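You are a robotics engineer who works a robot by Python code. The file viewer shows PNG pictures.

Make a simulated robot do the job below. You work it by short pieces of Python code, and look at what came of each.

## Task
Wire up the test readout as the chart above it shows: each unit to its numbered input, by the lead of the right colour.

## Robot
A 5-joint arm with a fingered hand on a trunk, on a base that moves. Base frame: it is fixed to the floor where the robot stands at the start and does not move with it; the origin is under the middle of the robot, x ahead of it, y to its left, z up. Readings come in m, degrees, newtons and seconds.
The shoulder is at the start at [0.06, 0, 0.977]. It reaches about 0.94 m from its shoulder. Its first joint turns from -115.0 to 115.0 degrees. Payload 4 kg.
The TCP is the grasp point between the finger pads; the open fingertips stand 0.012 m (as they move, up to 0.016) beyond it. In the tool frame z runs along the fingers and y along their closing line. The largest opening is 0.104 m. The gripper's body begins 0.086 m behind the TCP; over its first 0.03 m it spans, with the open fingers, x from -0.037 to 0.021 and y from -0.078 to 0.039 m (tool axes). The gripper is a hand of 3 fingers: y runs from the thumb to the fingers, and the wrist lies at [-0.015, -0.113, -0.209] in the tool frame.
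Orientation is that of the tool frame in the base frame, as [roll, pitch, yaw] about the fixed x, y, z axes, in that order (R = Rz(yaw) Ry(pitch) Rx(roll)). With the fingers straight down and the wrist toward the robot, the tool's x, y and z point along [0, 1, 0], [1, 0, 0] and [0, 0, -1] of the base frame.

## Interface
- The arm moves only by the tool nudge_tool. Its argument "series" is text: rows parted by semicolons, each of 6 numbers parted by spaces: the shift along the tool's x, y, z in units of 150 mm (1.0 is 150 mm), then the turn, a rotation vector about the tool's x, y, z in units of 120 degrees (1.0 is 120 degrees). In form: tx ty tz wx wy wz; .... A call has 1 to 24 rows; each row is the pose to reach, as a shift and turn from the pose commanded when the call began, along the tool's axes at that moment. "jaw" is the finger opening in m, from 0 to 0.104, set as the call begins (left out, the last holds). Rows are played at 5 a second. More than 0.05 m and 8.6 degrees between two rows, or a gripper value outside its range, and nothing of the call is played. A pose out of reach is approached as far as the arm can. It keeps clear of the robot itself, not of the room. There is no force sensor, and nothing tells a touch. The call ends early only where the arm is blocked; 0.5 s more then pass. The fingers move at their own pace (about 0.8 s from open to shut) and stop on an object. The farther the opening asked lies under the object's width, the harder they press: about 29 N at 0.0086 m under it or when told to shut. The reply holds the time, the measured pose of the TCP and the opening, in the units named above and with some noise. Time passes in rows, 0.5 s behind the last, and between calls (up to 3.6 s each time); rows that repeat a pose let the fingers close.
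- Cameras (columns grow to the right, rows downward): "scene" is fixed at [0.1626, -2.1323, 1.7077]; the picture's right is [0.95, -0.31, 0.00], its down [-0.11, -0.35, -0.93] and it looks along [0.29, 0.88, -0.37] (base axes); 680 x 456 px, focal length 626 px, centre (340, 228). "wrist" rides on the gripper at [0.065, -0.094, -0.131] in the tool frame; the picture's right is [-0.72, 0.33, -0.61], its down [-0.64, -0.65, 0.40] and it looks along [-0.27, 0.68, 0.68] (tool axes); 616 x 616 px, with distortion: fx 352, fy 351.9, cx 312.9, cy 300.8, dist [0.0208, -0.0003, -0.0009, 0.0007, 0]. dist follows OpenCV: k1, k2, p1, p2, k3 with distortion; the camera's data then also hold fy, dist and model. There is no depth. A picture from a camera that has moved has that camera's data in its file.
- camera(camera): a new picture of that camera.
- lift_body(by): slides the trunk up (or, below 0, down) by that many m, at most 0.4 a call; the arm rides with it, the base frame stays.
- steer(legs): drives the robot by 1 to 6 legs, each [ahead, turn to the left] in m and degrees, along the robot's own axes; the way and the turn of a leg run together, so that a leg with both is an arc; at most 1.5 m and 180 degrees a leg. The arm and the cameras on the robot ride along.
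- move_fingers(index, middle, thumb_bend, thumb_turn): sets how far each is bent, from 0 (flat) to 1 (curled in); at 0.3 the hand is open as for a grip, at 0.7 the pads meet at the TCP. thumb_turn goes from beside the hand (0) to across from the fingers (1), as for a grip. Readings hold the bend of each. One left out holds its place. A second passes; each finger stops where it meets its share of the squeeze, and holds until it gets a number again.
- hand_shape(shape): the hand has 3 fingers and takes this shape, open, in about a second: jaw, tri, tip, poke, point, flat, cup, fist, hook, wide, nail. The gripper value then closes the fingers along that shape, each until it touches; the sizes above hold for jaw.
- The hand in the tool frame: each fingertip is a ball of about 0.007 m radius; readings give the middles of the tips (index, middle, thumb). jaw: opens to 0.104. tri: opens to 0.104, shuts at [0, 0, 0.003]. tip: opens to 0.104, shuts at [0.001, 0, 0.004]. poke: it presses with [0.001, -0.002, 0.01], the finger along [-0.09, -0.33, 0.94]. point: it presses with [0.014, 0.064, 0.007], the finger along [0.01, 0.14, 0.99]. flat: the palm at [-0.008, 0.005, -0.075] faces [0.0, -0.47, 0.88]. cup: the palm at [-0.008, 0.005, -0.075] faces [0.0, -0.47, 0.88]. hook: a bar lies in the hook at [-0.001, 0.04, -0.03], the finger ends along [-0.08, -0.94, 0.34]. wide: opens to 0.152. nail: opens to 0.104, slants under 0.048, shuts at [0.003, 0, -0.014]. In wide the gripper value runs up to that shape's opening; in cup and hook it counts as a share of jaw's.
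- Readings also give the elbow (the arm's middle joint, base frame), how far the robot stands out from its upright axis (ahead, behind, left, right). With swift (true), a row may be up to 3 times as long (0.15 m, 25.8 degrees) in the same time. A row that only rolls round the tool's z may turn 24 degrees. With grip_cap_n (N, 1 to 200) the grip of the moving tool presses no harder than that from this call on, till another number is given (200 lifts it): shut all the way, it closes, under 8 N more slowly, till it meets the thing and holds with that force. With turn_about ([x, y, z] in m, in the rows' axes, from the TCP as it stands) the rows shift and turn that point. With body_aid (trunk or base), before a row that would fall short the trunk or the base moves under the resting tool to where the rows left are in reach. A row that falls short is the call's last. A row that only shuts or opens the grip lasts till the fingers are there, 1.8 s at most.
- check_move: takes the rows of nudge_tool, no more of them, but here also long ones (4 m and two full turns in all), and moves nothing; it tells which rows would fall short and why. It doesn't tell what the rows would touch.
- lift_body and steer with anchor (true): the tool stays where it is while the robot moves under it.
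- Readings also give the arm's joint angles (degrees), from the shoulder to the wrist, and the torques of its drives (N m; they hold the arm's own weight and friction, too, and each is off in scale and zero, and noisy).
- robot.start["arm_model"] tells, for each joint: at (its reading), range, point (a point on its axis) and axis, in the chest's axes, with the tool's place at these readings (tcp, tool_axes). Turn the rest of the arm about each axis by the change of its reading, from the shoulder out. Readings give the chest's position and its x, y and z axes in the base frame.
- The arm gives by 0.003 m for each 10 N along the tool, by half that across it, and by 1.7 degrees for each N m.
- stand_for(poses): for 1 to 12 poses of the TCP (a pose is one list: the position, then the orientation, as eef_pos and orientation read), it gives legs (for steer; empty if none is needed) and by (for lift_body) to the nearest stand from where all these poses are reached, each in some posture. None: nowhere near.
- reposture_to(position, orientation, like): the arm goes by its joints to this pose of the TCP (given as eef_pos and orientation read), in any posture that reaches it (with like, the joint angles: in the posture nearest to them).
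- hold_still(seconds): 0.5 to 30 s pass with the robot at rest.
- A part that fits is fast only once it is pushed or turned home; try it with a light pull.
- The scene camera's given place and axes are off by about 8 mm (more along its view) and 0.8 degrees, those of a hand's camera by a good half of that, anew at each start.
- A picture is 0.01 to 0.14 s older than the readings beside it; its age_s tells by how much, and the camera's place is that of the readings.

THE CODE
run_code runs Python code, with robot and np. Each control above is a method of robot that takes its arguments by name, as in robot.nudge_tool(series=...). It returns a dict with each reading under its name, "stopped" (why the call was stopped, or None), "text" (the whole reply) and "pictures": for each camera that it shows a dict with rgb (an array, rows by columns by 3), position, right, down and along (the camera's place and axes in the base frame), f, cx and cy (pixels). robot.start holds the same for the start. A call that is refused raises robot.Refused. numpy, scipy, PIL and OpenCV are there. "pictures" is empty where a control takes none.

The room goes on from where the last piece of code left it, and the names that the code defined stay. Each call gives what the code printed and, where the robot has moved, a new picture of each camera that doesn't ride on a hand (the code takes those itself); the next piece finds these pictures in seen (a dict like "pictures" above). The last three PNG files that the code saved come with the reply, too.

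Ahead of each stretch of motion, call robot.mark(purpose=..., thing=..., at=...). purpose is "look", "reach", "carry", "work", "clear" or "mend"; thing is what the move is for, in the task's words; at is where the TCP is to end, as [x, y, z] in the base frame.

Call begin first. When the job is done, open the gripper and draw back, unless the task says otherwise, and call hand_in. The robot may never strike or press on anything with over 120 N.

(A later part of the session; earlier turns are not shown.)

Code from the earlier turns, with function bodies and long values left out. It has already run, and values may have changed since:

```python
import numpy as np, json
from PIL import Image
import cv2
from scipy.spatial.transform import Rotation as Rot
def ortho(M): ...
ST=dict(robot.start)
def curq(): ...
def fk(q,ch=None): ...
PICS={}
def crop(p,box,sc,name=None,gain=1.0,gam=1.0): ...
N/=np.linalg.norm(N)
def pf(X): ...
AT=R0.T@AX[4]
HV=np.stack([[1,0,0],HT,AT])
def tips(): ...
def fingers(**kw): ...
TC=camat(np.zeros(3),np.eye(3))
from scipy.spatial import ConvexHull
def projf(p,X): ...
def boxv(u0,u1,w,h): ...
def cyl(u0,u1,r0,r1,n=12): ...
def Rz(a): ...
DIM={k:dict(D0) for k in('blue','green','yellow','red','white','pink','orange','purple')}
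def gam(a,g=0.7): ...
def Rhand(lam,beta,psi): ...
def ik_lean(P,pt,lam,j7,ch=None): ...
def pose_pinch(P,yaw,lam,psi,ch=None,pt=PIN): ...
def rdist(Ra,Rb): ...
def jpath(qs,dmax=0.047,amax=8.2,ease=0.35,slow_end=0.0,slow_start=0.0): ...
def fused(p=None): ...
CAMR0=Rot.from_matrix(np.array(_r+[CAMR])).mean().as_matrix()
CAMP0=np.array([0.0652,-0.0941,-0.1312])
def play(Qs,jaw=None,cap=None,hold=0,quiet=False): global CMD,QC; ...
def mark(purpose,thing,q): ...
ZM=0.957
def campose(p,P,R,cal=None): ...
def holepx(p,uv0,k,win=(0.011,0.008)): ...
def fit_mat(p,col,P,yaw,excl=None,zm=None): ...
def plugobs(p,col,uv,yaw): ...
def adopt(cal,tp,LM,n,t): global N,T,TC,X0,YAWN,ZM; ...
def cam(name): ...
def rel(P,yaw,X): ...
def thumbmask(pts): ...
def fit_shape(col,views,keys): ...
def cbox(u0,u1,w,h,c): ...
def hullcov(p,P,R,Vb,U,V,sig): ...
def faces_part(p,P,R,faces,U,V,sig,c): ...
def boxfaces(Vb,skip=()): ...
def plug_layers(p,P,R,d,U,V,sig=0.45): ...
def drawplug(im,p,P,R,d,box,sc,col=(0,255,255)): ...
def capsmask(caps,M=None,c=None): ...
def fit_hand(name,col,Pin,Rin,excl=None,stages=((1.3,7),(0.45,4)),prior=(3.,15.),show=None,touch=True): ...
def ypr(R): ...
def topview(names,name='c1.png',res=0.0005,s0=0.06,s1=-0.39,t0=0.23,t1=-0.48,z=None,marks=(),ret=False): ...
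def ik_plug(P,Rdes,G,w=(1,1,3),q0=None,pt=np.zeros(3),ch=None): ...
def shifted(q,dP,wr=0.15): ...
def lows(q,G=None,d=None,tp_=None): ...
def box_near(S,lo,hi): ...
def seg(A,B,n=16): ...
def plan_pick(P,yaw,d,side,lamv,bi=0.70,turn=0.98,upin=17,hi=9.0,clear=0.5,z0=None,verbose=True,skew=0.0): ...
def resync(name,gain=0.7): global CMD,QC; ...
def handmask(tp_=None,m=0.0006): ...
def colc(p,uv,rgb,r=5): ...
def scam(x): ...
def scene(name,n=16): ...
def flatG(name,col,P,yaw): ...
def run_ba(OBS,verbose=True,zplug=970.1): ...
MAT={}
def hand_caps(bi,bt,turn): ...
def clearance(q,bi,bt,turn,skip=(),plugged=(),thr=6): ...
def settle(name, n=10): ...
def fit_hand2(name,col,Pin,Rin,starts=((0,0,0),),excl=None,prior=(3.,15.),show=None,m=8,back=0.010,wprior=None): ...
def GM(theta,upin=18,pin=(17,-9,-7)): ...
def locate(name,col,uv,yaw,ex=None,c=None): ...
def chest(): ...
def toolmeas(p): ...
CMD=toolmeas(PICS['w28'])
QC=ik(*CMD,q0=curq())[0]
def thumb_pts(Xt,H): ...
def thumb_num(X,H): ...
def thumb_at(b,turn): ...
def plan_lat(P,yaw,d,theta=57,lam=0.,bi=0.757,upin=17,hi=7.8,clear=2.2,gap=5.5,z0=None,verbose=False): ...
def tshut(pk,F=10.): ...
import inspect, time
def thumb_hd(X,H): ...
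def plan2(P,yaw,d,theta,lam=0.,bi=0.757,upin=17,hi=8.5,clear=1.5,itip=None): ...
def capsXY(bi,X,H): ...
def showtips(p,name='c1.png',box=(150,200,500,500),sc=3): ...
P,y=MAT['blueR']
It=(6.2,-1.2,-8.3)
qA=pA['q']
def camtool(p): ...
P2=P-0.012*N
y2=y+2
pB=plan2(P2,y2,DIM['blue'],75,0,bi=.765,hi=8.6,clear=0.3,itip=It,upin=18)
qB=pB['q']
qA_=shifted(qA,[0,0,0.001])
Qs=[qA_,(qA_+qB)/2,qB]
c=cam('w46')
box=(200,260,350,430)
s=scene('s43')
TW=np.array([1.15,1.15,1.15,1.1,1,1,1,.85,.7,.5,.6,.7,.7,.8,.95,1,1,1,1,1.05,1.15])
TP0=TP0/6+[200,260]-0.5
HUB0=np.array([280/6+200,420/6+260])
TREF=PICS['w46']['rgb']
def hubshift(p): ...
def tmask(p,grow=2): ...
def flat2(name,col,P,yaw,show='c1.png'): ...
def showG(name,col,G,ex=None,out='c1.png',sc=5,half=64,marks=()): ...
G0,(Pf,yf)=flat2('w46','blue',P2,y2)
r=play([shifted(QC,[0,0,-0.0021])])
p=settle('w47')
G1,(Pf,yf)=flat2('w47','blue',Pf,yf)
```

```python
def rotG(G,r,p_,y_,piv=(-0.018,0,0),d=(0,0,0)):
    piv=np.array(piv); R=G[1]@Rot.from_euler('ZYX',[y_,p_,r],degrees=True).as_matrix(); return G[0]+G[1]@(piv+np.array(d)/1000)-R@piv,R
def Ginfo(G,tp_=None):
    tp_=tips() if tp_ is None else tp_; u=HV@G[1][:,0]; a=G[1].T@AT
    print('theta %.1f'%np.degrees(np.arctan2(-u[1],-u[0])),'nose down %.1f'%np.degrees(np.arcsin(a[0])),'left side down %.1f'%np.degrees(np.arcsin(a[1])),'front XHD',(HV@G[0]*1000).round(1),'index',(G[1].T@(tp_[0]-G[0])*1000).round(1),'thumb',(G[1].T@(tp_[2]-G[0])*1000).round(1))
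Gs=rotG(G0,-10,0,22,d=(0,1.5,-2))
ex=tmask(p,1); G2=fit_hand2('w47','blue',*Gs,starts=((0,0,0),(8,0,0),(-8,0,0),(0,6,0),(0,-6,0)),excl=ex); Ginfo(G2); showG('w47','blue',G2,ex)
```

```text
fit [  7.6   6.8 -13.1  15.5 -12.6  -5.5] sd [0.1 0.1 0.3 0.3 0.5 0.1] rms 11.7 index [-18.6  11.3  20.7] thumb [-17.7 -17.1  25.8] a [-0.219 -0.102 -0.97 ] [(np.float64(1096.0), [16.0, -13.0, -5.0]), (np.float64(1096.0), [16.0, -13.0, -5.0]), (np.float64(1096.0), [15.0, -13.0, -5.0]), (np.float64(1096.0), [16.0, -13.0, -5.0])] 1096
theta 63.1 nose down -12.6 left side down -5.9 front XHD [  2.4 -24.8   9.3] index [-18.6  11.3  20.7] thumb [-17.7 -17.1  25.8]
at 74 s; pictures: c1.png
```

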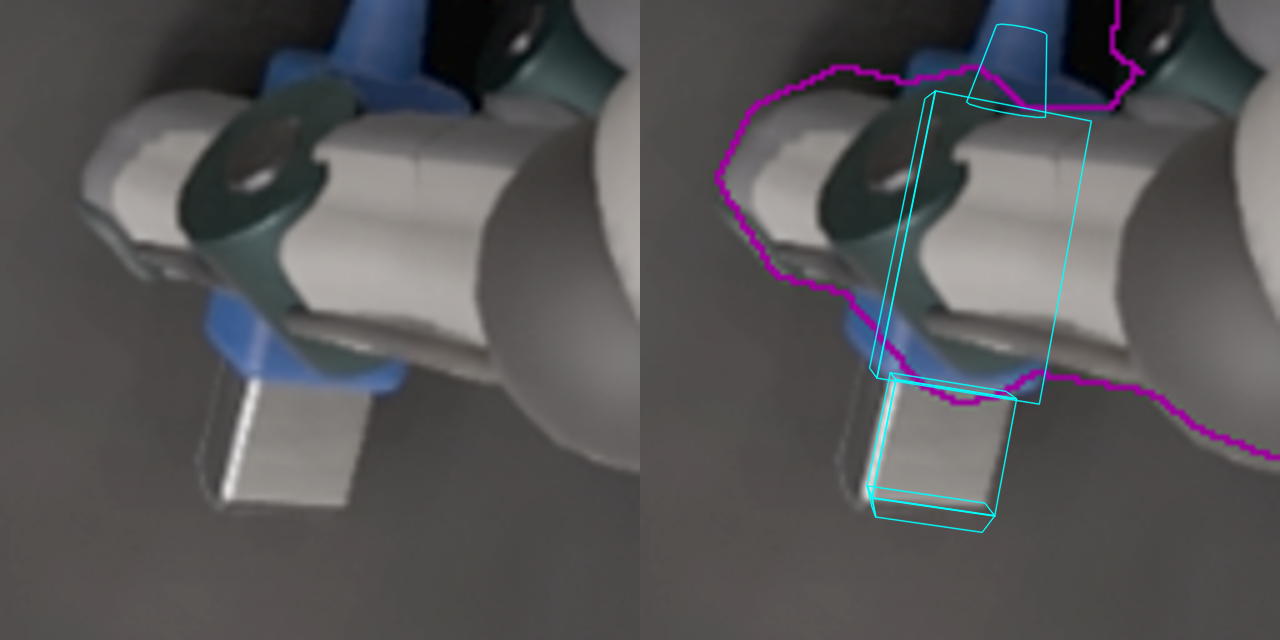

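```python
import scipy.sparse as sp, itertools
from scipy.ndimage import gaussian_filter
DIRS=np.array([d_ for d_ in itertools.product((-1,0,1),repeat=3) if any(d_)],float); DIRS/=np.linalg.norm(DIRS,axis=1)[:,None]
_oct=np.array([(i,j,3-i-j) for i in range(4) for j in range(4-i)],float); _oct/=np.linalg.norm(_oct,axis=1)[:,None]
def rbox(u0,u1,W,H,r):
    c=np.array([(u0+u1)/2,0,0]); h=np.array([(u1-u0)/2,W/2,H/2])-r
    return np.vstack([c+np.array(s_)*(h+r*_oct) for s_ in itertools.product((-1,1),repeat=3)])
def rsec(u,W,H,r,n=4):
    a=np.linspace(0,np.pi/2,n); return np.vstack([np.stack([np.full(n,u),sy*(W/2-r+r*np.cos(a)),sz*(H/2-r+r*np.sin(a))],1) for sy in(-1,1) for sz in(-1,1)])
def part(V):
    h=ConvexHull(V); n=h.equations[:,:3]; key=np.round(h.equations*[1,1,1,200],4); F=[];Nn=[]
    for k in np.unique(key,axis=0):
        m=(key==k).all(1); idx=np.unique(h.simplices[m]); nn=n[m][0]; Q=V[idx]; c=Q.mean(0); e1=Q[0]-c; e1/=np.linalg.norm(e1)+1e-12; e2=np.cross(nn,e1)
        F.append(idx[np.argsort(np.arctan2((Q-c)@e2,(Q-c)@e1))]); Nn.append(nn)
    Nn=np.array(Nn); B=np.exp(22*(Nn@DIRS.T-1)); B/=B.sum(1)[:,None]
    return dict(V=V,F=F,N=Nn,C=np.array([V[f[0]] for f in F]),B=B)
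_MC={}
def model(d):
    key=tuple(sorted(d.items()))
    if key not in _MC:
        L=d['L']; body=part(rbox(-L,0,d['W'],d['H'],d['rr']))
        if d.get('round'): r=d['Wn']/2; nose=part(np.vstack([cyl(0,d['Ln']-d['lt'],r,r,20),cyl(d['Ln']-d['lt'],d['Ln'],r,r-d['tp'],20)[20:]]))
        else: nose=part(np.vstack([rsec(0,d['Wn'],d['Hn'],d['rn']),rsec(d['Ln']-d['lt'],d['Wn'],d['Hn'],d['rn']),rsec(d['Ln'],d['Wn']-2*d['tp'],d['Hn']-2*d['tp'],d['rn']*0.8)]))
        boot=part(cyl(-L-d['Lb'],-L,d['rb1'],d['rb0'],16)); cord=part(cyl(-L-d['Lb']-0.012,-L-d['Lb'],d['rc'],d['rc'],12))
        _MC[key]=[body,nose,boot,cord]
    return _MC[key]
SS=5
def render(c,P,R,d,box,sig=0.55):
    parts=model(d); cp=R.T@(c['position']-P); w,h=box[2]-box[0],box[3]-box[1]; ID=np.zeros((h*SS,w*SS),np.int32); rows=[np.zeros(26*4+1)]; rows[0][-1]=1
    order=[3,2,0,1] if cp[0]>0 else ([1,0,2,3] if cp[0]<-d['L'] else [3,1,2,0])
    for k in order:
        pt=parts[k]; uv=np.round(((projf(c,P+pt['V']@R.T)-box[:2]+.5)*SS-.5)*16).astype(np.int32)
        vis=np.nonzero(((cp-pt['C'])*pt['N']).sum(1)>0)[0]; vis=sorted(vis,key=lambda i:-abs(pt['N'][i]).max())
        for i in vis:
            b=np.zeros(105); b[26*k:26*k+26]=pt['B'][i]; rows.append(b); cv2.fillConvexPoly(ID,uv[pt['F'][i]],len(rows)-1,cv2.LINE_8,4)
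    pix=((np.arange(h*SS)//SS)[:,None]*w+(np.arange(w*SS)//SS)[None]).ravel(); idf=ID.ravel(); m=idf>0
    Cv=np.bincount(pix[m]*len(rows)+idf[m],minlength=h*w*len(rows)).reshape(h*w,-1).astype(np.float32)/SS**2
    A=(Cv@np.array(rows,np.float32))[:,:104]; A=cv2.GaussianBlur(A.reshape(h,w,104),(0,0),sig).reshape(-1,104); return A
def roi2(c,P,R,d,ex,m=5,cord=0.003):
    Vb=np.vstack([boxv(-d['L'],0,d['W'],d['H']),boxv(0,d['Ln'],d['Wn'],d['Hn']),boxv(-d['L']-d['Lb']-cord,-d['L'],0.006,0.006)]); M=np.zeros((616,616),np.uint8)
    for i in range(3): uv=projf(c,P+Vb[8*i:8*i+8]@R.T); cv2.fillConvexPoly(M,np.round(uv[ConvexHull(uv).vertices]).astype(np.int32),1)
    M=cv2.dilate(M,cv2.getStructuringElement(cv2.MORPH_ELLIPSE,(2*m+1,2*m+1)))
    a,b=projf(c,np.array([P-R[:,0]*(d['L']+d['Lb']+cord),P])); yy,xx=np.mgrid[:616,:616]; e=(b-a)/np.linalg.norm(b-a); M[(xx-a[0])*e[0]+(yy-a[1])*e[1]<0]=0
    if ex is not None: M[ex>0]=0
    V,U=np.nonzero(M); box=np.array([max(U.min()-3,0),max(V.min()-3,0),min(U.max()+4,616),min(V.max()+4,616)]); sel=(V-box[1])*(box[2]-box[0])+U-box[0]
    gx=np.arange(U.min(),U.max()+14,14); gy=np.arange(V.min(),V.max()+14,14); Bg=np.array([np.clip(1-abs(U-x)/14,0,1)*np.clip(1-abs(V-y)/14,0,1) for x in gx for y in gy]).T; Bg=Bg[:,Bg.sum(0)>0.5]
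    I=np.sqrt(c['rgb'][V,U].astype(float)+4)*16; I=I@np.array([[1,1,1],[1.4,0,-1.4],[.8,-1.6,.8]]).T/1.7
    al=((U-b[0])*e[0]+(V-b[1])*e[1])/30
    return dict(box=box,sel=sel,Bg=Bg,I=I,al=al,U=U,V=V)
def resid2(A,ro,ret=False):
    A=A[ro['sel']].astype(float); S=A.reshape(len(A),4,26).sum(2); bg=1-S.sum(1); keep=A.sum(0)>1e-3
    X=np.hstack([S,bg[:,None],S[:,:2]*ro['al'][:,None],A[:,keep],ro['Bg']*bg[:,None]]); lam=np.r_[np.full(5,1e-4),0.5,0.5,np.full(keep.sum(),0.15),np.full(ro['Bg'].shape[1],0.6)]
    Cc=np.linalg.solve(X.T@X+np.diag(lam),X.T@ro['I']); r=X@Cc-ro['I']
    if ret: return X@Cc
    pen=np.zeros((104,3)); pen[keep]=Cc[7:7+keep.sum()]*np.sqrt(0.15)
    r=r/(1+(r**2).sum(1,keepdims=True)/20**2)**0.25
    return np.r_[r.ravel(),pen.ravel(),(Cc[7+keep.sum():]*np.sqrt(0.6)).ravel()]
def gn(f,x,steps,it=8,verbose=False):
    x=np.array(x,float); steps=np.array(steps,float); r=f(x); mu=1e-3
    for i in range(it):
        J=np.array([(f(x+e*steps)-f(x-e*steps))/2 for e in np.eye(len(x))]).T; Hh=J.T@J; gr=J.T@r; best=None
        for mu_,al in((0,1.6),(0,1),(0,0.5),(0.1,1),(1,1)):
            dx=-np.linalg.solve(Hh+mu_*np.diag(np.diag(Hh))+1e-9*np.eye(len(x)),gr)*al; rn=f(x+dx*steps)
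            if best is None or rn@rn<best[0]: best=(rn@rn,dx,rn)
        if best[0]>=r@r: break
        gain=1-best[0]/(r@r); x=x+best[1]*steps; r=best[2]
        if gain<5e-4: break
    return x,r@r,np.sqrt(np.diag(np.linalg.inv(Hh+1e-9*np.eye(len(x)))))*steps*np.std(r)*2
for k in DIM: DIM[k].update(rr=0.002,rn=0.001,rc=0.002)
def flatfit(c,col,P,yaw,ex=None,d=None,sigs=(1.5,0.55),z=None):
    d=d or DIM[col]; z=ZM+d['H']/2 if z is None else z; x=np.array([P[0]*1000,P[1]*1000,yaw]); po=lambda x:(np.array([x[0]/1000,x[1]/1000,z]),Rz(x[2]))
    for sig in sigs:
        ro=roi2(c,*po(x),d,ex,m=7 if sig>1 else 4); x,cost,sd=gn(lambda x:resid2(render(c,*po(x),d,ro['box'],sig),ro),x,[.2,.2,.6])
    return po(x)[0],x[2],np.sqrt(cost/ro['I'].size)
t0=time.time(); c=cam('w42'); ex42=tmask(PICS['w42']); VW=[]
for nm,col,(P_,y_),ex in [('w42','yellow',MAT['yellowR'],ex42),('w42','green',MAT['greenR'],ex42),('w42','blue',MAT['blueR'],ex42),('w46','green',MAT['greenR'],tmask(PICS['w46'])),('w46','yellow',MAT['yellowR'],tmask(PICS['w46']))]:
    P_2,y_2,e=flatfit(cam(nm),col,P_,y_,ex); print(nm,col,rel(P_,y_,P_2),round(y_2-y_,1),round(e,1),round(time.time()-t0,1)); VW.append((nm,col,P_2,y_2,ex))
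```

```text
w42 yellow [-0.1 -0.1  6. ] -0.2 5.6 2.5
w42 green [-0.1  0.5  6. ] 0.4 4.6 3.9
w42 blue [0.  0.4 6. ] -0.1 3.6 4.7
w46 green [-0.5  0.5  6. ] 0.3 5.4 8.8
w46 yellow [ 0.  -0.2  6. ] -0.3 6.3 13.8
at 74 s; pictures: none, as the robot has not moved
```

```python
keys=['L','W','H','Ln','Wn','Hn','rr','rn','lt','tp','Lb','rb0','rb1','rc']; d0=dict(DIM['blue']); sg=np.array([.5,.3,.2,.5,.3,.3,1,.6,.8,.4,1,.6,.6,.3])
VW2=[v for v in VW if v[:2] in [('w42','yellow'),('w42','green'),('w42','blue'),('w46','green'),('w46','yellow')]]
CS=[cam(v[0]) for v in VW2]; RO=[roi2(c,v[2],Rz(v[3]),d0,v[4],m=4) for c,v in zip(CS,VW2)]
def mkd(x):
    d=dict(d0); d.update({k:max(d0[k]+x[i]/1000,0.0002) for i,k in enumerate(keys)}); return d
def one(i,xd,xp):
    v=VW2[i]; return resid2(render(CS[i],v[2]+np.array([xp[0],xp[1],xp[3]])/1000,Rz(v[3]+xp[2]),mkd(xd),RO[i]['box'],SIG),RO[i])
SIG=0.55; xd=np.zeros(len(keys)); XP=np.zeros((len(VW2),4)); t0=time.time()
for it in range(4):
    n=len(keys)+XP.size; Hh=np.zeros((n,n)); gr=np.zeros(n); tot=0
    for i in range(len(VW2)):
        r=one(i,xd,XP[i]); tot+=r@r
        J=[(one(i,xd+0.2*e,XP[i])-one(i,xd-0.2*e,XP[i]))/0.4 for e in np.eye(len(keys))]+[(one(i,xd,XP[i]+s_*e)-one(i,xd,XP[i]-s_*e))/2/s_ for e,s_ in zip(np.eye(4),(.2,.2,.5,.5))]
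        J=np.array(J).T/15; idx=np.r_[np.arange(len(keys)),len(keys)+4*i+np.arange(4)]; Hh[np.ix_(idx,idx)]+=J.T@J; gr[idx]+=J.T@r/15
    pr=np.r_[1/sg**2,np.tile([0,0,0,1/0.4**2],len(VW2))]; x=np.r_[xd,XP.ravel()]; dx=-np.linalg.solve(Hh+np.diag(pr),gr+pr*x)*1.3; xd+=dx[:len(keys)]; XP+=dx[len(keys):].reshape(-1,4)
    print(it,round(tot),{k:round(mkd(xd)[k]*1000,2) for k in keys},XP[:,3].round(1),round(time.time()-t0))
def viz(c,P,R,d,ro,sc=6,sig=0.55):
    m=resid2(render(c,P,R,d,ro['box'],sig),ro,True); Mi=np.linalg.inv(np.array([[1,1,1],[1.4,0,-1.4],[.8,-1.6,.8]]).T/1.7); b=ro['box']; a=c['rgb'].copy(); a2=a.copy(); a2[ro['V'],ro['U']]=np.clip((m@Mi/16)**2-4,0,255); a3=a//3; a3[ro['V'],ro['U']]=np.clip(100+4*(m-ro['I'])@Mi,0,255)
    return np.hstack([cv2.resize(gam(z_[b[1]:b[3],b[0]:b[2]]),None,fx=sc,fy=sc,interpolation=cv2.INTER_CUBIC) for z_ in(a,a2,a3)])
for i,nm in((3,'c1.png'),(0,'c2.png')):
    v=VW2[i]; Image.fromarray(viz(CS[i],v[2]+XP[i][[0,1,3]]/1000,Rz(v[3]+XP[i][2]),mkd(xd),RO[i])).save(nm)
for SIG in(0.4,0.55,0.7,0.85): print(SIG,[round(float(np.sum(one(i,xd,XP[i])**2))) for i in range(5)])
```

```text
0 2028706 {'L': np.float64(28.39), 'W': np.float64(16.27), 'H': np.float64(12.23), 'Ln': np.float64(12.71), 'Wn': np.float64(12.16), 'Hn': np.float64(7.52), 'rr': np.float64(2.19), 'rn': np.float64(1.26), 'lt': np.float64(1.37), 'tp': np.float64(0.83), 'Lb': np.float64(8.64), 'rb0': np.float64(4.05), 'rb1': np.float64(3.1), 'rc': np.float64(2.19)} [0.  0.1 0.4 0.2 0.9] 5
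1 1704662 {'L': np.float64(28.42), 'W': np.float64(16.31), 'H': np.float64(12.5), 'Ln': np.float64(12.57), 'Wn': np.float64(12.14), 'Hn': np.float64(7.68), 'rr': np.float64(2.24), 'rn': np.float64(1.32), 'lt': np.float64(1.35), 'tp': np.float64(0.97), 'Lb': np.float64(8.69), 'rb0': np.float64(4.11), 'rb1': np.float64(3.05), 'rc': np.float64(2.26)} [ 0.1 -0.   0.2  0.7  0.9] 10
2 1658534 {'L': np.float64(28.43), 'W': np.float64(16.27), 'H': np.float64(12.53), 'Ln': np.float64(12.59), 'Wn': np.float64(12.17), 'Hn': np.float64(7.79), 'rr': np.float64(2.22), 'rn': np.float64(1.42), 'lt': np.float64(1.35), 'tp': np.float64(1.01), 'Lb': np.float64(8.71), 'rb0': np.float64(4.16), 'rb1': np.float64(3.06), 'rc': np.float64(2.31)} [-0.2  0.  -0.1  0.9  0.8] 15
3 1650256 {'L': np.float64(28.46), 'W': np.float64(16.31), 'H': np.float64(12.52), 'Ln': np.float64(12.61), 'Wn': np.float64(12.2), 'Hn': np.float64(7.75), 'rr': np.float64(2.26), 'rn': np.float64(1.47), 'lt': np.float64(1.38), 'tp': np.float64(1.07), 'Lb': np.float64(8.7), 'rb0': np.float64(4.15), 'rb1': np.float64(3.03), 'rc': np.float64(2.3)} [-0.4 -0.1 -0.2  0.9  0.8] 20
0.4 [392810, 179175, 110191, 410687, 801687]
0.55 [332764, 168323, 77560, 380679, 688752]
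0.7 [321569, 173636, 66610, 380415, 657284]
0.85 [338088, 187995, 71415, 397969, 669252]
at 74 s; pictures: c1.png, c2.png
```

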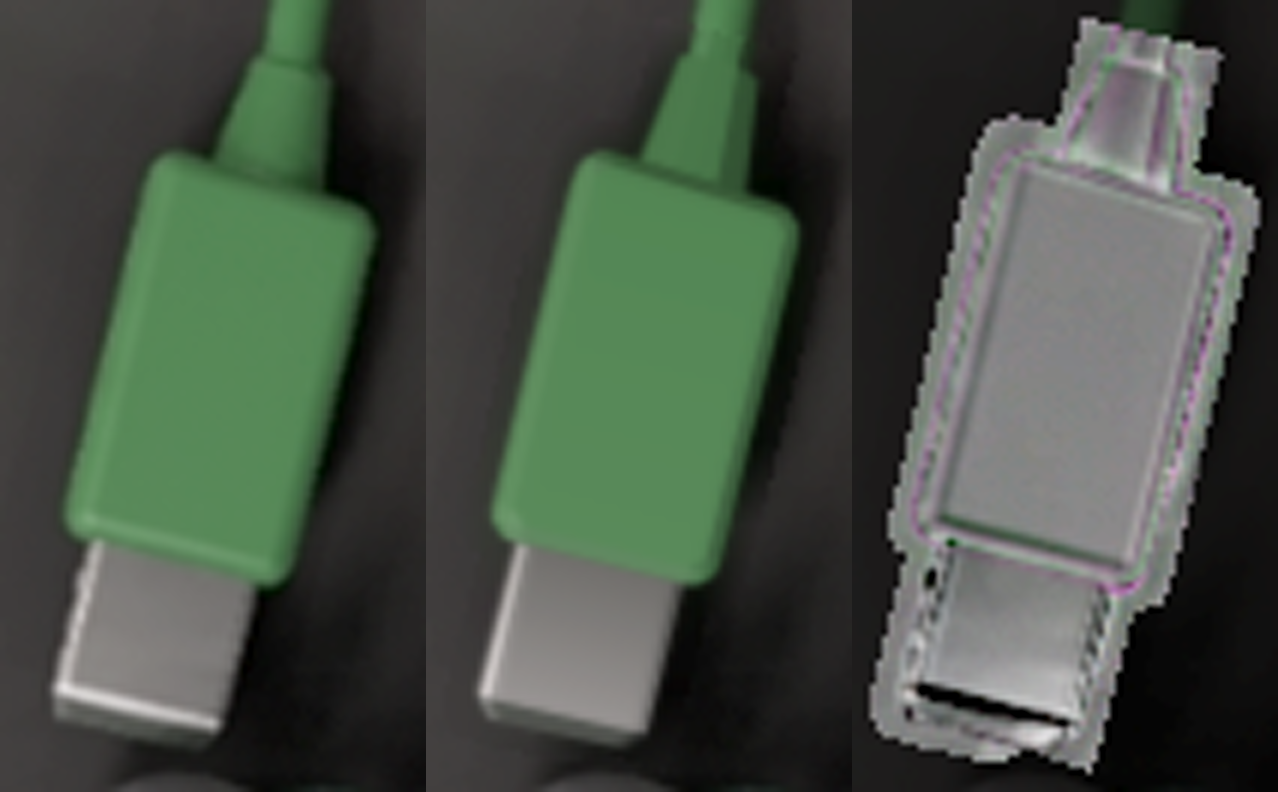

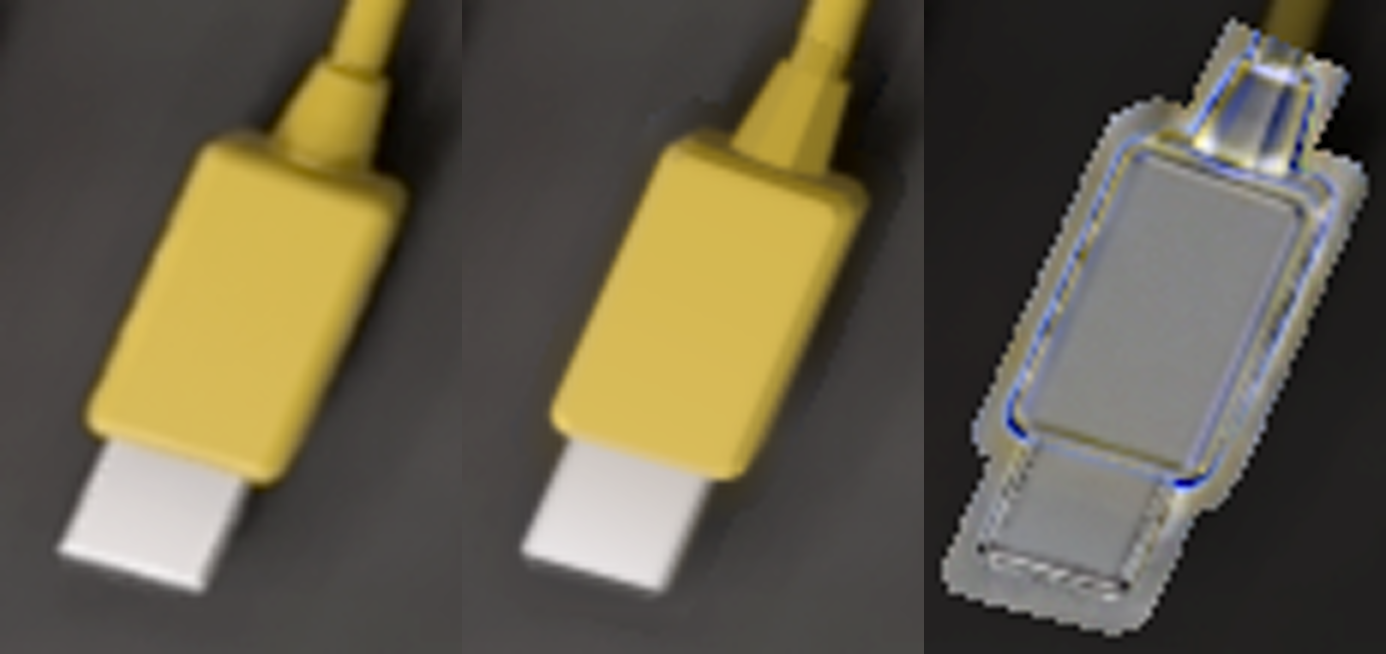

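```python
def model(d):
    key=tuple(sorted(d.items()))
    if key not in _MC:
        L=d['L']; body=part(rbox(-L,0,d['W'],d['H'],d['rr']))
        if d.get('round'):
            r=d['Wn']/2; a=np.linspace(0,np.pi/2,4); nose=part(np.vstack([cyl(0,0,r,r,20)[:20]]+[cyl(0,d['Ln']-d['rn']+d['rn']*np.sin(a_),r,r-d['rn']+d['rn']*np.cos(a_),20)[20:] for a_ in a]))
        else:
            V=rbox(-0.004,d['Ln'],d['Wn'],d['Hn'],d['rn']); V[:,0]=np.maximum(V[:,0],0); nose=part(V)
        boot=part(cyl(-L-d['Lb'],-L,d['rb1'],d['rb0'],16)); cord=part(cyl(-L-d['Lb']-0.012,-L-d['Lb'],d['rc'],d['rc'],12))
        _MC[key]=[body,nose,boot,cord]
    return _MC[key]
_MC.clear(); print(cyl(0,1,1,2,4).round(1).tolist())
CM=np.array([[1,1,1],[1.4,0,-1.4],[.8,-1.6,.8]]).T/1.7
src=inspect.getsource(roi2).replace("I=np.sqrt(c['rgb'][V,U].astype(float)+4)*16; I=I@np.array([[1,1,1],[1.4,0,-1.4],[.8,-1.6,.8]]).T/1.7","I=c['rgb'][V,U].astype(float); gn_=170/np.percentile(I.max(1),95); I=I@CM*gn_").replace("al=al,","al=al,gain=gn_,"); exec(src)
def viz(c,P,R,d,ro,sc=6,sig=0.65):
    m=resid2(render(c,P,R,d,ro['box'],sig),ro,True); Mi=np.linalg.inv(CM); b=ro['box']; a=c['rgb'].copy(); a2=a.copy(); a2[ro['V'],ro['U']]=np.clip(m@Mi/ro['gain'],0,255); a3=a//3; a3[ro['V'],ro['U']]=np.clip(100+4*(m-ro['I'])@Mi,0,255)
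    return np.hstack([cv2.resize(gam(z_[b[1]:b[3],b[0]:b[2]]),None,fx=sc,fy=sc,interpolation=cv2.INTER_CUBIC) for z_ in(a,a2,a3)])
keys=['L','W','H','Ln','Wn','Hn','rr','rn','Lb','rb0','rb1','rc']; sg=np.array([.5,.3,.2,.5,.3,.3,1,.6,1,.6,.6,.3]); d0=dict(DIM['blue']); d0.update(L=.028,W=.016,H=.012,Ln=.0127,Wn=.012,Hn=.0078,rr=.0021,rn=.0013,Lb=.0087,rb0=.004,rb1=.003,rc=.0022)
VW2=[(v[0],v[1],v[2]+np.r_[x[:2],0]/1000,v[3]+x[2],v[4]) for v,x in zip(VW2,XP)]; RO=[roi2(c,v[2],Rz(v[3]),d0,v[4],m=4) for c,v in zip(CS,VW2)]
SIG=0.65; xd=np.zeros(len(keys)); XP=np.zeros((len(VW2),4))
for it in range(4):
    n=len(keys)+XP.size; Hh=np.zeros((n,n)); gr=np.zeros(n); tot=0
    for i in range(len(VW2)):
        r=one(i,xd,XP[i]); tot+=r@r
        J=[(one(i,xd+0.2*e,XP[i])-one(i,xd-0.2*e,XP[i]))/0.4 for e in np.eye(len(keys))]+[(one(i,xd,XP[i]+s_*e)-one(i,xd,XP[i]-s_*e))/2/s_ for e,s_ in zip(np.eye(4),(.2,.2,.5,.5))]
        J=np.array(J).T/15; idx=np.r_[np.arange(len(keys)),len(keys)+4*i+np.arange(4)]; Hh[np.ix_(idx,idx)]+=J.T@J; gr[idx]+=J.T@r/15
    pr=np.r_[1/sg**2,np.tile([0,0,0,1/0.4**2],len(VW2))]; x=np.r_[xd,XP.ravel()]; dx=-np.linalg.solve(Hh+np.diag(pr),gr+pr*x)*1.3; xd+=dx[:len(keys)]; XP+=dx[len(keys):].reshape(-1,4)
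    print(it,round(tot),{k:round(float(mkd(xd)[k]*1000),2) for k in keys},XP[:,3].round(1))
for i,nm in((3,'c1.png'),):
    v=VW2[i]; Image.fromarray(viz(CS[i],v[2]+XP[i][[0,1,3]]/1000,Rz(v[3]+XP[i][2]),mkd(xd),RO[i])).save(nm)
DR=mkd(xd)
def fit3(name,col,G,d=None,ex=None,sigs=(1.4,0.65),wsd=0.5,starts=((0,0,0),),show='c1.png',psd=20,rsd=20,cord=0.001):
    c=dict(TC); c['rgb']=PICS[name]['rgb']; d=d or MD[col]; ex=tmask(PICS[name],1) if ex is None else ex; res=[]
    po=lambda x:rotG(G,x[3],x[4],x[5],d=x[:3]); sd0=np.array([4,4,wsd,rsd,psd,20]); steps=[.2,.2,.5,.8,.8,.5]
    ro=roi2(c,*G,d,ex,m=9,cord=cord); x,_,_=gn(lambda x:np.r_[resid2(render(c,*po(x),d,ro['box'],sigs[0]),ro),x/np.array([4,4,.1,1,1,20])*40],np.zeros(6),steps,it=8)
    ro=roi2(c,*po(x),d,ex,m=5,cord=cord)
    for s_ in starts:
        x1=x.copy(); x1[3:]+=s_; x1,cost,sd=gn(lambda x:np.r_[resid2(render(c,*po(x),d,ro['box'],sigs[1]),ro),x/sd0*40],x1,steps,it=12); res.append((cost,x1,sd))
    res.sort(key=lambda a:a[0]); cost,x,sd=res[0]; print('fit3',x.round(1),'sd',sd.round(1),'rms %.2f'%np.sqrt(cost/ro['I'].size),[(round(np.sqrt(c_/ro['I'].size),2),x_[3:].round(1).tolist()) for c_,x_,_ in res[1:]])
    Gn=po(x); Ginfo(Gn,np.array(PICS[name]['st']['fingertips']))
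    if show: Image.fromarray(viz(c,*Gn,d,ro,sc=6)).save(show)
    return Gn
MD={k:dict(DR) for k in('blue','green','yellow','red')}
t0=time.time(); fit3('w46','blue',G0,starts=((0,0,0),(5,5,0),(-5,-5,0)),show='c2.png'); print(time.time()-t0)
G2=fit3('w47','blue',rotG(G0,-9,0,22,d=(0,1.5,-0.5)),starts=((0,0,0),(5,5,0),(-5,-5,0)),show='c3.png')
```

```text
[[0.0, 1.0, 0.0], [0.0, 0.0, 1.0], [0.0, -1.0, 0.0], [0.0, -0.0, -1.0], [1.0, 2.0, 0.0], [1.0, 0.0, 2.0], [1.0, -2.0, 0.0], [1.0, -0.0, -2.0]]
0 2751711 {'L': 28.29, 'W': 16.15, 'H': 12.26, 'Ln': 12.65, 'Wn': 12.15, 'Hn': 7.38, 'rr': 2.22, 'rn': 1.5, 'Lb': 8.63, 'rb0': 3.92, 'rb1': 3.12, 'rc': 2.25} [ 0.3 -0.1 -0.2  0.6  0.5]
1 1995044 {'L': 28.34, 'W': 16.15, 'H': 12.48, 'Ln': 12.5, 'Wn': 12.09, 'Hn': 7.3, 'rr': 2.23, 'rn': 1.54, 'Lb': 8.55, 'rb0': 3.91, 'rb1': 2.99, 'rc': 2.24} [-0.3 -0.5 -1.1  0.9  1.1]
2 1811434 {'L': 28.46, 'W': 16.18, 'H': 12.61, 'Ln': 12.34, 'Wn': 12.05, 'Hn': 7.37, 'rr': 2.26, 'rn': 1.46, 'Lb': 8.57, 'rb0': 3.96, 'rb1': 3.04, 'rc': 2.27} [-1.1 -0.9 -0.7  0.6  0.5]
3 1769238 {'L': 28.46, 'W': 16.18, 'H': 12.66, 'Ln': 12.32, 'Wn': 12.05, 'Hn': 7.03, 'rr': 2.27, 'rn': 1.43, 'Lb': 8.57, 'rb0': 3.97, 'rb1': 3.02, 'rc': 2.26} [-0.6 -0.7 -0.1  0.3  0.4]
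fit3 [0.  0.2 0.1 4.7 7.  2.7] sd [0.  0.  0.1 0.2 0.1 0.1] rms 5.40 [(np.float64(5.42), [0.9, -1.2, 0.6]), (np.float64(5.49), [0.6, -2.6, 0.2])]
theta 77.4 nose down 7.1 left side down -4.5 front XHD [ 15.6 -22.8  -1.2] index [-19.7  14.2   3.6] thumb [-19.7 -19.5   6.3]
8.184702396392822
fit3 [ 1.4  0.4  1.2 -0.3  0.1 -4.7] sd [0.  0.  0.1 0.1 0.2 0.1] rms 6.59 [(np.float64(9.11), [6.4, 0.0, -2.4]), (np.float64(9.13), [6.1, -0.7, -2.7])]
theta 62.6 nose down -0.6 left side down 9.4 front XHD [  8.8 -22.   -4.1] index [-17.4  12.8   6.1] thumb [-17.2 -16.    3.6]
at 74 s; pictures: c1.png, c2.png, c3.png
```

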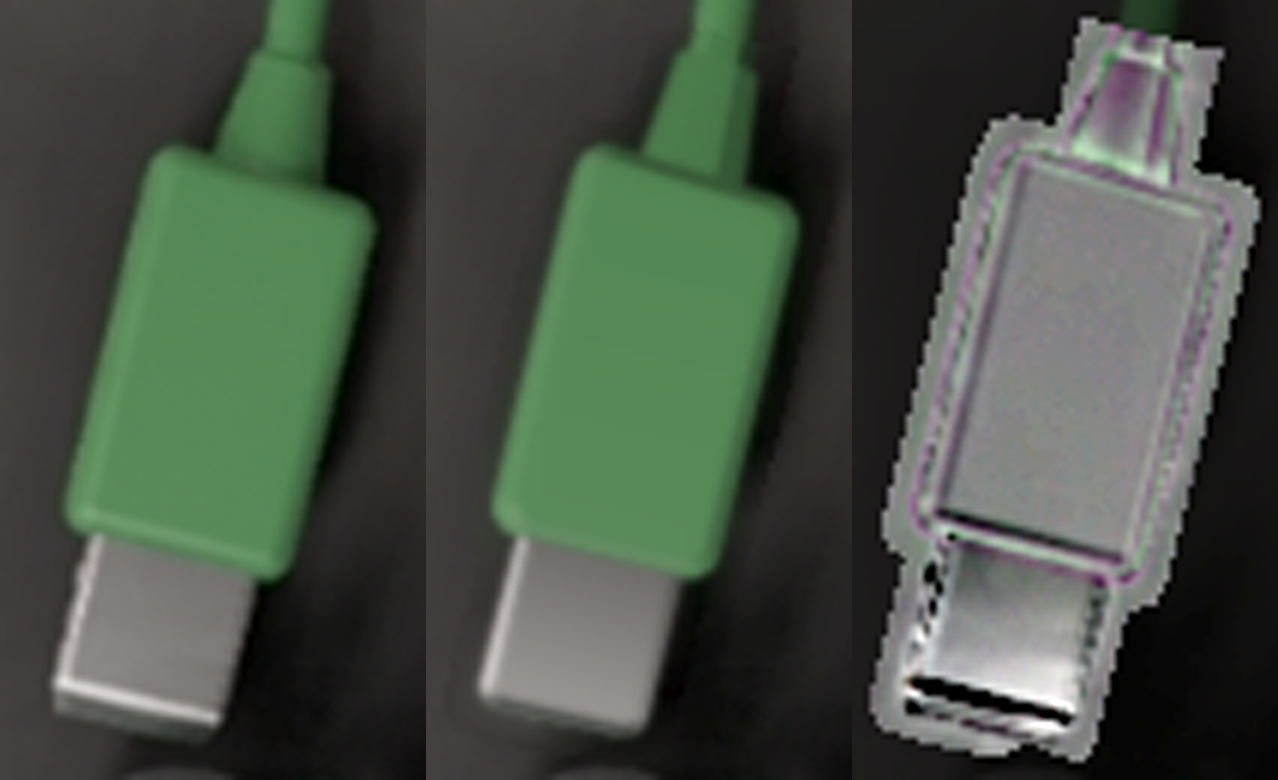

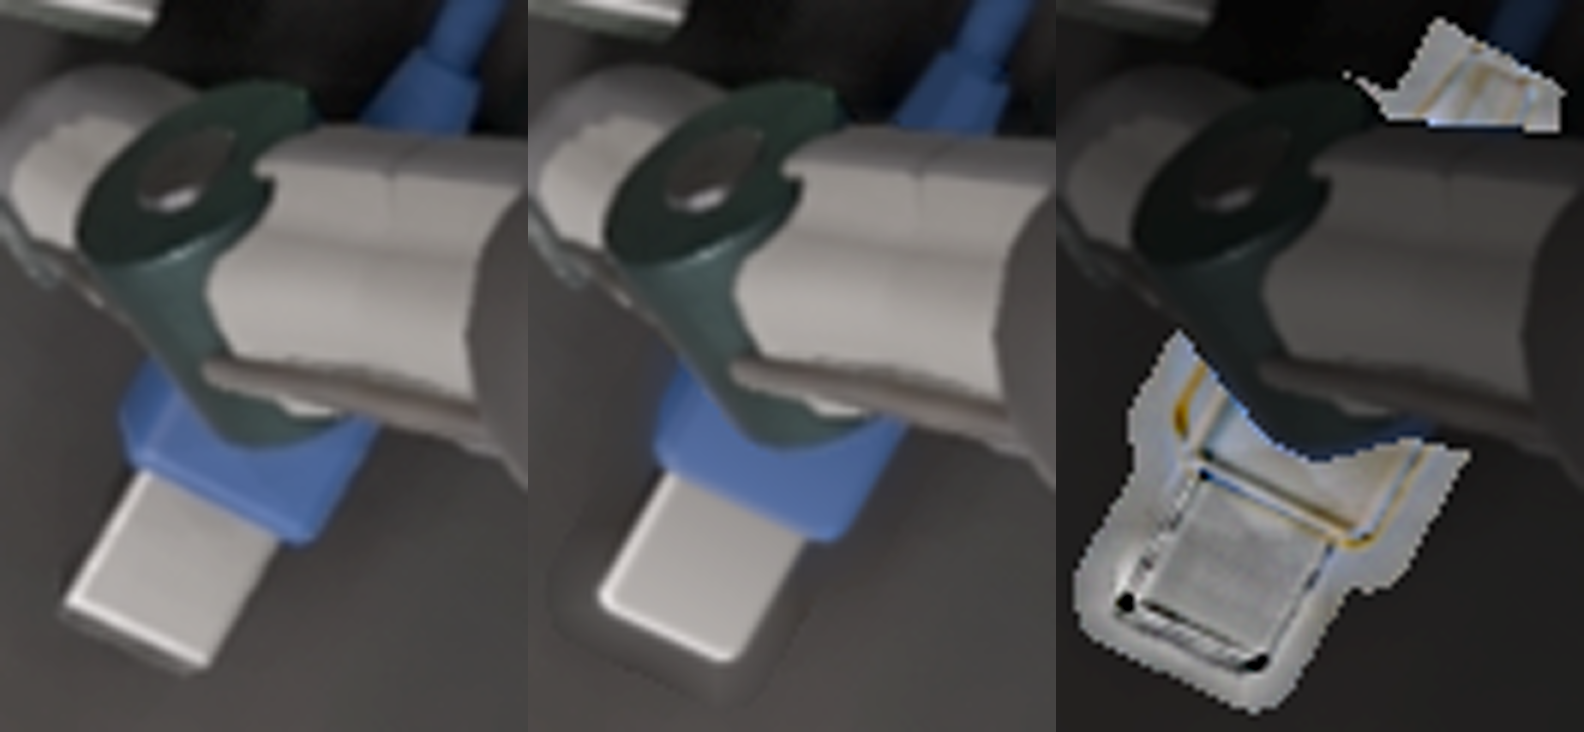

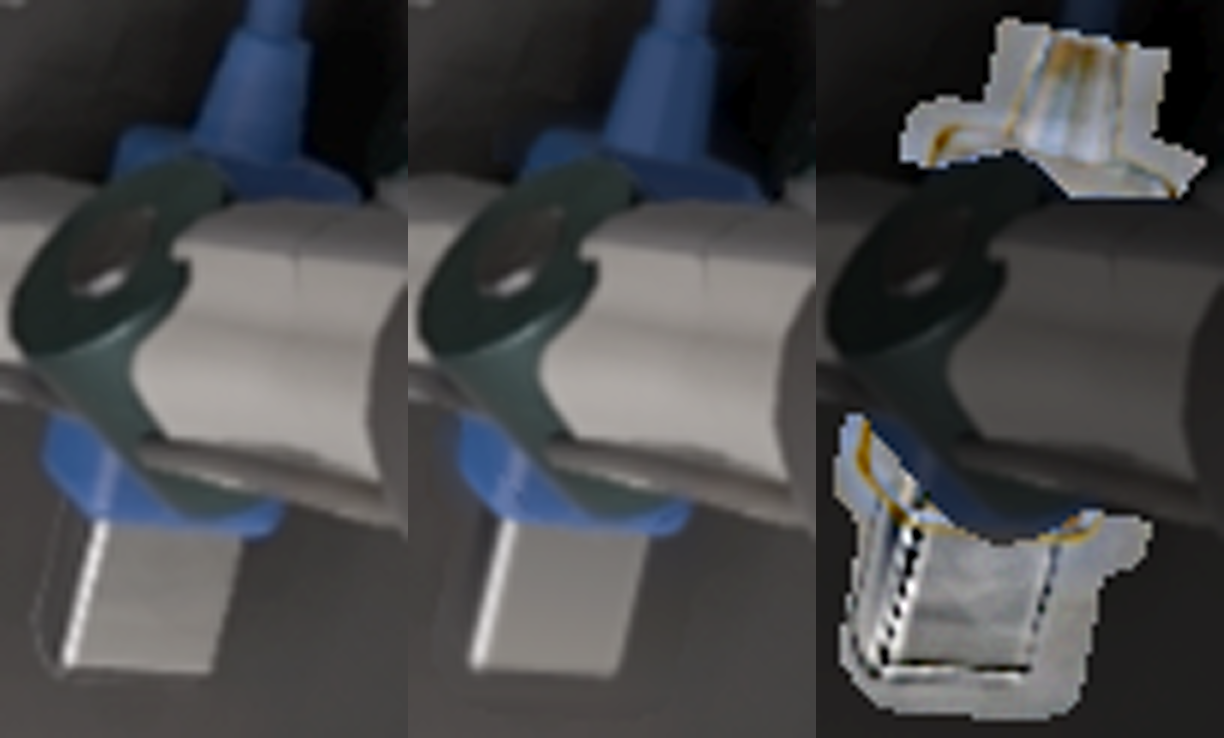

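```python
def loft(secs):
    n=len(secs[0]); V=np.vstack(secs); F=[np.array([k*n+i,k*n+(i+1)%n,(k+1)*n+(i+1)%n,(k+1)*n+i]) for k in range(len(secs)-1) for i in range(n)]+[np.arange(n),np.arange(n)+n*(len(secs)-1)]
    c=V.mean(0); Nn=[]
    for f in F:
        Q=V[f]; nn=np.cross(Q[2]-Q[0],Q[-1]-Q[1]) if len(f)==4 else np.array([1.,0,0]); nn=nn/(np.linalg.norm(nn)+1e-18); Nn.append(nn*np.sign(nn@(Q.mean(0)-c)))
    Nn=np.array(Nn); B=np.exp(10*(Nn@DIRS.T-1)); B/=B.sum(1)[:,None]
    return dict(V=V,F=F,N=Nn,C=np.array([V[f].mean(0) for f in F]),B=B,area=np.array([np.linalg.norm(np.cross(V[f][2]-V[f][0],V[f][-1]-V[f][1])) for f in F]))
def ring(u,W,H,r,n=4):
    r=max(r,1e-5); a=np.linspace(0,np.pi/2,n); return np.vstack([np.stack([np.full(n,u),sy*(W/2-r)+r*np.cos(a+k*np.pi/2),sz*(H/2-r)+r*np.sin(a+k*np.pi/2)],1) for k,(sy,sz) in enumerate([(1,1),(-1,1),(-1,-1),(1,-1)])])
def circ(u,r,n=16): a=np.arange(n)*2*np.pi/n; return np.stack([np.full(n,u),r*np.cos(a),r*np.sin(a)],1)
def model(d):
    key=tuple(sorted(d.items()))
    if key not in _MC:
        L,r=d['L'],d['rr']; an=np.linspace(0,np.pi/2,4); ins=r*(1-np.sin(an)); du=r*(1-np.cos(an))
        body=loft([ring(-L+u,d['W']-2*i,d['H']-2*i,r-i) for u,i in zip(du,ins)]+[ring(-u,d['W']-2*i,d['H']-2*i,r-i) for u,i in zip(du[::-1],ins[::-1])])
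        u1=d['Ln']-d['lt']; b=d['bv']; sl=d['tp']/d['lt']; prof=[(0,0),(u1-b,0),(u1+b,b*sl),(d['Ln']-b*.6,d['tp']-b*.6*sl),(d['Ln'],d['tp']+b*.6)]
        nose=loft([circ(u,d['Wn']/2-i,20) if d.get('round') else ring(u,d['Wn']-2*i,d['Hn']-2*i,d['rn'],3) for u,i in prof])
        boot=loft([circ(-L-d['Lb'],d['rb1']-0.0004),circ(-L-d['Lb']+0.0005,d['rb1']),circ(-L-0.002,d['rb0']-(d['rb0']-d['rb1'])*0.002/d['Lb']),circ(-L,d['rb0'])]); cord=loft([circ(-L-d['Lb']-0.012,d['rc'],12),circ(-L-d['Lb'],d['rc'],12)])
        _MC[key]=[body,nose,boot,cord]
    return _MC[key]
_MC.clear()
def render(c,P,R,d,box,sig=0.65):
    parts=model(d); cp=R.T@(c['position']-P); w,h=box[2]-box[0],box[3]-box[1]; ID=np.zeros((h*SS,w*SS),np.int32); off=np.cumsum([0]+[len(p_['F']) for p_ in parts]); ids=[]
    for k in [3,2,0,1] if cp[0]>0 else ([1,0,2,3] if cp[0]<-d['L'] else [3,1,2,0]):
        pt=parts[k]; uv=np.round(((projf(c,P+pt['V']@R.T)-box[:2]+.5)*SS-.5)*16).astype(np.int32)
        vis=np.nonzero(((cp-pt['C'])*pt['N']).sum(1)>0)[0]
        for i in vis[np.argsort(pt['area'][vis])]: ids.append(off[k]+i); cv2.fillConvexPoly(ID,uv[pt['F'][i]],len(ids),cv2.LINE_8,4)
    pix=((np.arange(h*SS)//SS)[:,None]*w+(np.arange(w*SS)//SS)[None]).ravel(); idf=ID.ravel(); m=idf>0
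    Cv=sp.csr_matrix((np.full(m.sum(),1/SS**2),(pix[m],idf[m]-1)),shape=(h*w,len(ids)))
    BB=np.zeros((off[-1],104))
    for k in range(4): BB[off[k]:off[k+1],26*k:26*k+26]=parts[k]['B']
    return Cv,np.array(ids),BB,(h,w,sig)
def blurM(ro,h,w,sig):
    if ('K',sig) not in ro:
        def g1(n): x=np.arange(n); K=np.exp(-.5*((x[:,None]-x[None])/sig)**2); K[K<2e-3]=0; return sp.csr_matrix(K/K.sum(1)[:,None])
        ro['K',sig]=sp.kron(g1(h),g1(w)).tocsr()[ro['sel']]
    return ro['K',sig]
def resid2(Rn,ro,ret=False):
    Cv,ids,BB,hw=Rn; A=(blurM(ro,*hw)@Cv).toarray(); kp=A.sum(0)>1e-3; A=A[:,kp]; ids=ids[kp]; B=BB[ids]; Pm=B.reshape(len(B),4,26).sum(2); S=A@Pm; bg=1-S.sum(1); nf=len(ids)
    Cov=(Pm@Pm.T)*1e4+(B@B.T)*8+np.eye(nf)*np.where(Pm[:,1]>.5,6.,0.8); Pr=np.linalg.inv(Cov)
    X=np.hstack([A,bg[:,None],S[:,:2]*ro['al'][:,None],ro['Bg']*bg[:,None]]); Lm=np.diag(np.r_[np.zeros(nf),1e-4,.5,.5,np.full(ro['Bg'].shape[1],0.6)]); Lm[:nf,:nf]=Pr
    Cc=np.linalg.solve(X.T@X+Lm,X.T@ro['I']); r=X@Cc-ro['I']
    if ret: return X@Cc
    r=r/(1+(r**2).sum(1,keepdims=True)/15**2)**0.25
    return np.r_[r.ravel(),np.sqrt(max(np.sum(Cc*(Lm@Cc)),0)+1e6)]
keys=['L','W','H','Ln','Wn','Hn','rr','rn','lt','tp','bv','Lb','rb0','rb1','rc']; sg=np.array([.5,.3,.2,.5,.3,.3,1,.6,.6,.4,.2,1,.6,.6,.3]); d0.update(Ln=.013,Hn=.008,rn=.0008,lt=.0016,tp=.0009,bv=.0004,L=.0282,H=.0122)
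VW2=[(v[0],v[1],v[2]+np.r_[x[:2],0]/1000,v[3]+x[2],v[4]) for v,x in zip(VW2,XP)]
for nm,(P_,y_) in (('w46',(G0,None)),):
    Pt,Rt=toolmeas(PICS[nm]); Pw=Pt+Rt@G0[0]; VW2.append((nm,'blue',Pw,ypr(Rt@G0[1])[0],tmask(PICS[nm],1)))
VW2.append(('w45','blue',*MAT['blueR'],tmask(PICS['w45'],1)))
CS=[cam(v[0]) for v in VW2]; RO=[roi2(c,v[2],Rz(v[3]),d0,v[4],m=4,cord=0.001) for c,v in zip(CS,VW2)]
xd=np.zeros(len(keys)); XP=np.zeros((len(VW2),4)); t0=time.time()
for it in range(6):
    n=len(keys)+XP.size; Hh=np.zeros((n,n)); gr=np.zeros(n); tot=[]
    for i in range(len(VW2)):
        r=one(i,xd,XP[i]); tot.append(round(r@r-1e6))
        J=[(one(i,xd+0.15*e,XP[i])-one(i,xd-0.15*e,XP[i]))/0.3 for e in np.eye(len(keys))]+[(one(i,xd,XP[i]+s_*e)-one(i,xd,XP[i]-s_*e))/2/s_ for e,s_ in zip(np.eye(4),(.2,.2,.5,.5))]
        J=np.array(J).T/12; idx=np.r_[np.arange(len(keys)),len(keys)+4*i+np.arange(4)]; Hh[np.ix_(idx,idx)]+=J.T@J; gr[idx]+=J.T@r/12
    pr=np.r_[1/sg**2,np.tile([0,0,0,1/0.4**2],len(VW2))]; x=np.r_[xd,XP.ravel()]; dx=-np.linalg.solve(Hh+np.diag(pr),gr+pr*x)*1.2; xd+=dx[:len(keys)]; XP+=dx[len(keys):].reshape(-1,4)
    print(it,tot,{k:round(float(mkd(xd)[k]*1000),2) for k in keys},XP[:,3].round(1),round(time.time()-t0))
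for i,nm in((3,'c1.png'),(5,'c2.png')):
    v=VW2[i]; Image.fromarray(viz(CS[i],v[2]+XP[i][[0,1,3]]/1000,Rz(v[3]+XP[i][2]),mkd(xd),RO[i])).save(nm)
```

```text
0 [139761, 189306, 117277, 495602, 536848, 233876, 203025] {'L': 28.3, 'W': 16.21, 'H': 12.18, 'Ln': 12.78, 'Wn': 12.29, 'Hn': 7.85, 'rr': 2.07, 'rn': 1.03, 'lt': 1.53, 'tp': 1.36, 'bv': 0.2, 'Lb': 8.62, 'rb0': 4.02, 'rb1': 3.15, 'rc': 2.49} [ 0.  -0.4  0.9  0.4  0.4  0.7  0.9] 6
1 [128461, 165910, 78880, 452065, 352395, 168835, 154537] {'L': 28.2, 'W': 16.16, 'H': 12.16, 'Ln': 12.67, 'Wn': 12.21, 'Hn': 7.7, 'rr': 1.89, 'rn': 1.04, 'lt': 1.51, 'tp': 1.06, 'bv': 0.2, 'Lb': 8.66, 'rb0': 4.08, 'rb1': 3.12, 'rc': 2.43} [-0.2  0.   0.9  0.5  0.6  1.   0.7] 12
2 [124647, 167789, 79583, 417699, 326884, 171961, 140548] {'L': 28.07, 'W': 16.14, 'H': 12.17, 'Ln': 12.72, 'Wn': 12.24, 'Hn': 7.66, 'rr': 1.8, 'rn': 0.96, 'lt': 1.64, 'tp': 0.83, 'bv': 0.48, 'Lb': 8.7, 'rb0': 4.04, 'rb1': 3.1, 'rc': 2.42} [0.4 0.7 0.9 0.6 0.9 1.4 1.2] 17
3 [147156, 181882, 91073, 364590, 322329, 167448, 146630] {'L': 28.15, 'W': 16.11, 'H': 12.12, 'Ln': 13.01, 'Wn': 12.34, 'Hn': 7.54, 'rr': 1.81, 'rn': 1.07, 'lt': 2.11, 'tp': 1.15, 'bv': 0.3, 'Lb': 8.81, 'rb0': 4.09, 'rb1': 3.09, 'rc': 2.36} [0.8 0.5 0.2 0.4 0.6 0.9 1.6] 23
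4 [131994, 171984, 82919, 320154, 260522, 136121, 125404] {'L': 28.18, 'W': 16.18, 'H': 12.14, 'Ln': 12.64, 'Wn': 12.25, 'Hn': 7.18, 'rr': 1.82, 'rn': 1.02, 'lt': 1.79, 'tp': 0.72, 'bv': 0.62, 'Lb': 8.86, 'rb0': 4.08, 'rb1': 3.09, 'rc': 2.32} [-0.1 -0.2  0.6  0.2  0.3  1.   1.6] 28
5 [138663, 161206, 92205, 318300, 244737, 141433, 132933] {'L': 28.24, 'W': 16.17, 'H': 12.07, 'Ln': 12.69, 'Wn': 12.38, 'Hn': 7.25, 'rr': 1.88, 'rn': 1.08, 'lt': 1.95, 'tp': 0.87, 'bv': 0.36, 'Lb': 8.82, 'rb0': 4.08, 'rb1': 3.1, 'rc': 2.3} [0.  0.3 0.5 0.4 0.6 1.2 1.8] 34
at 74 s; pictures: c1.png, c2.png
```

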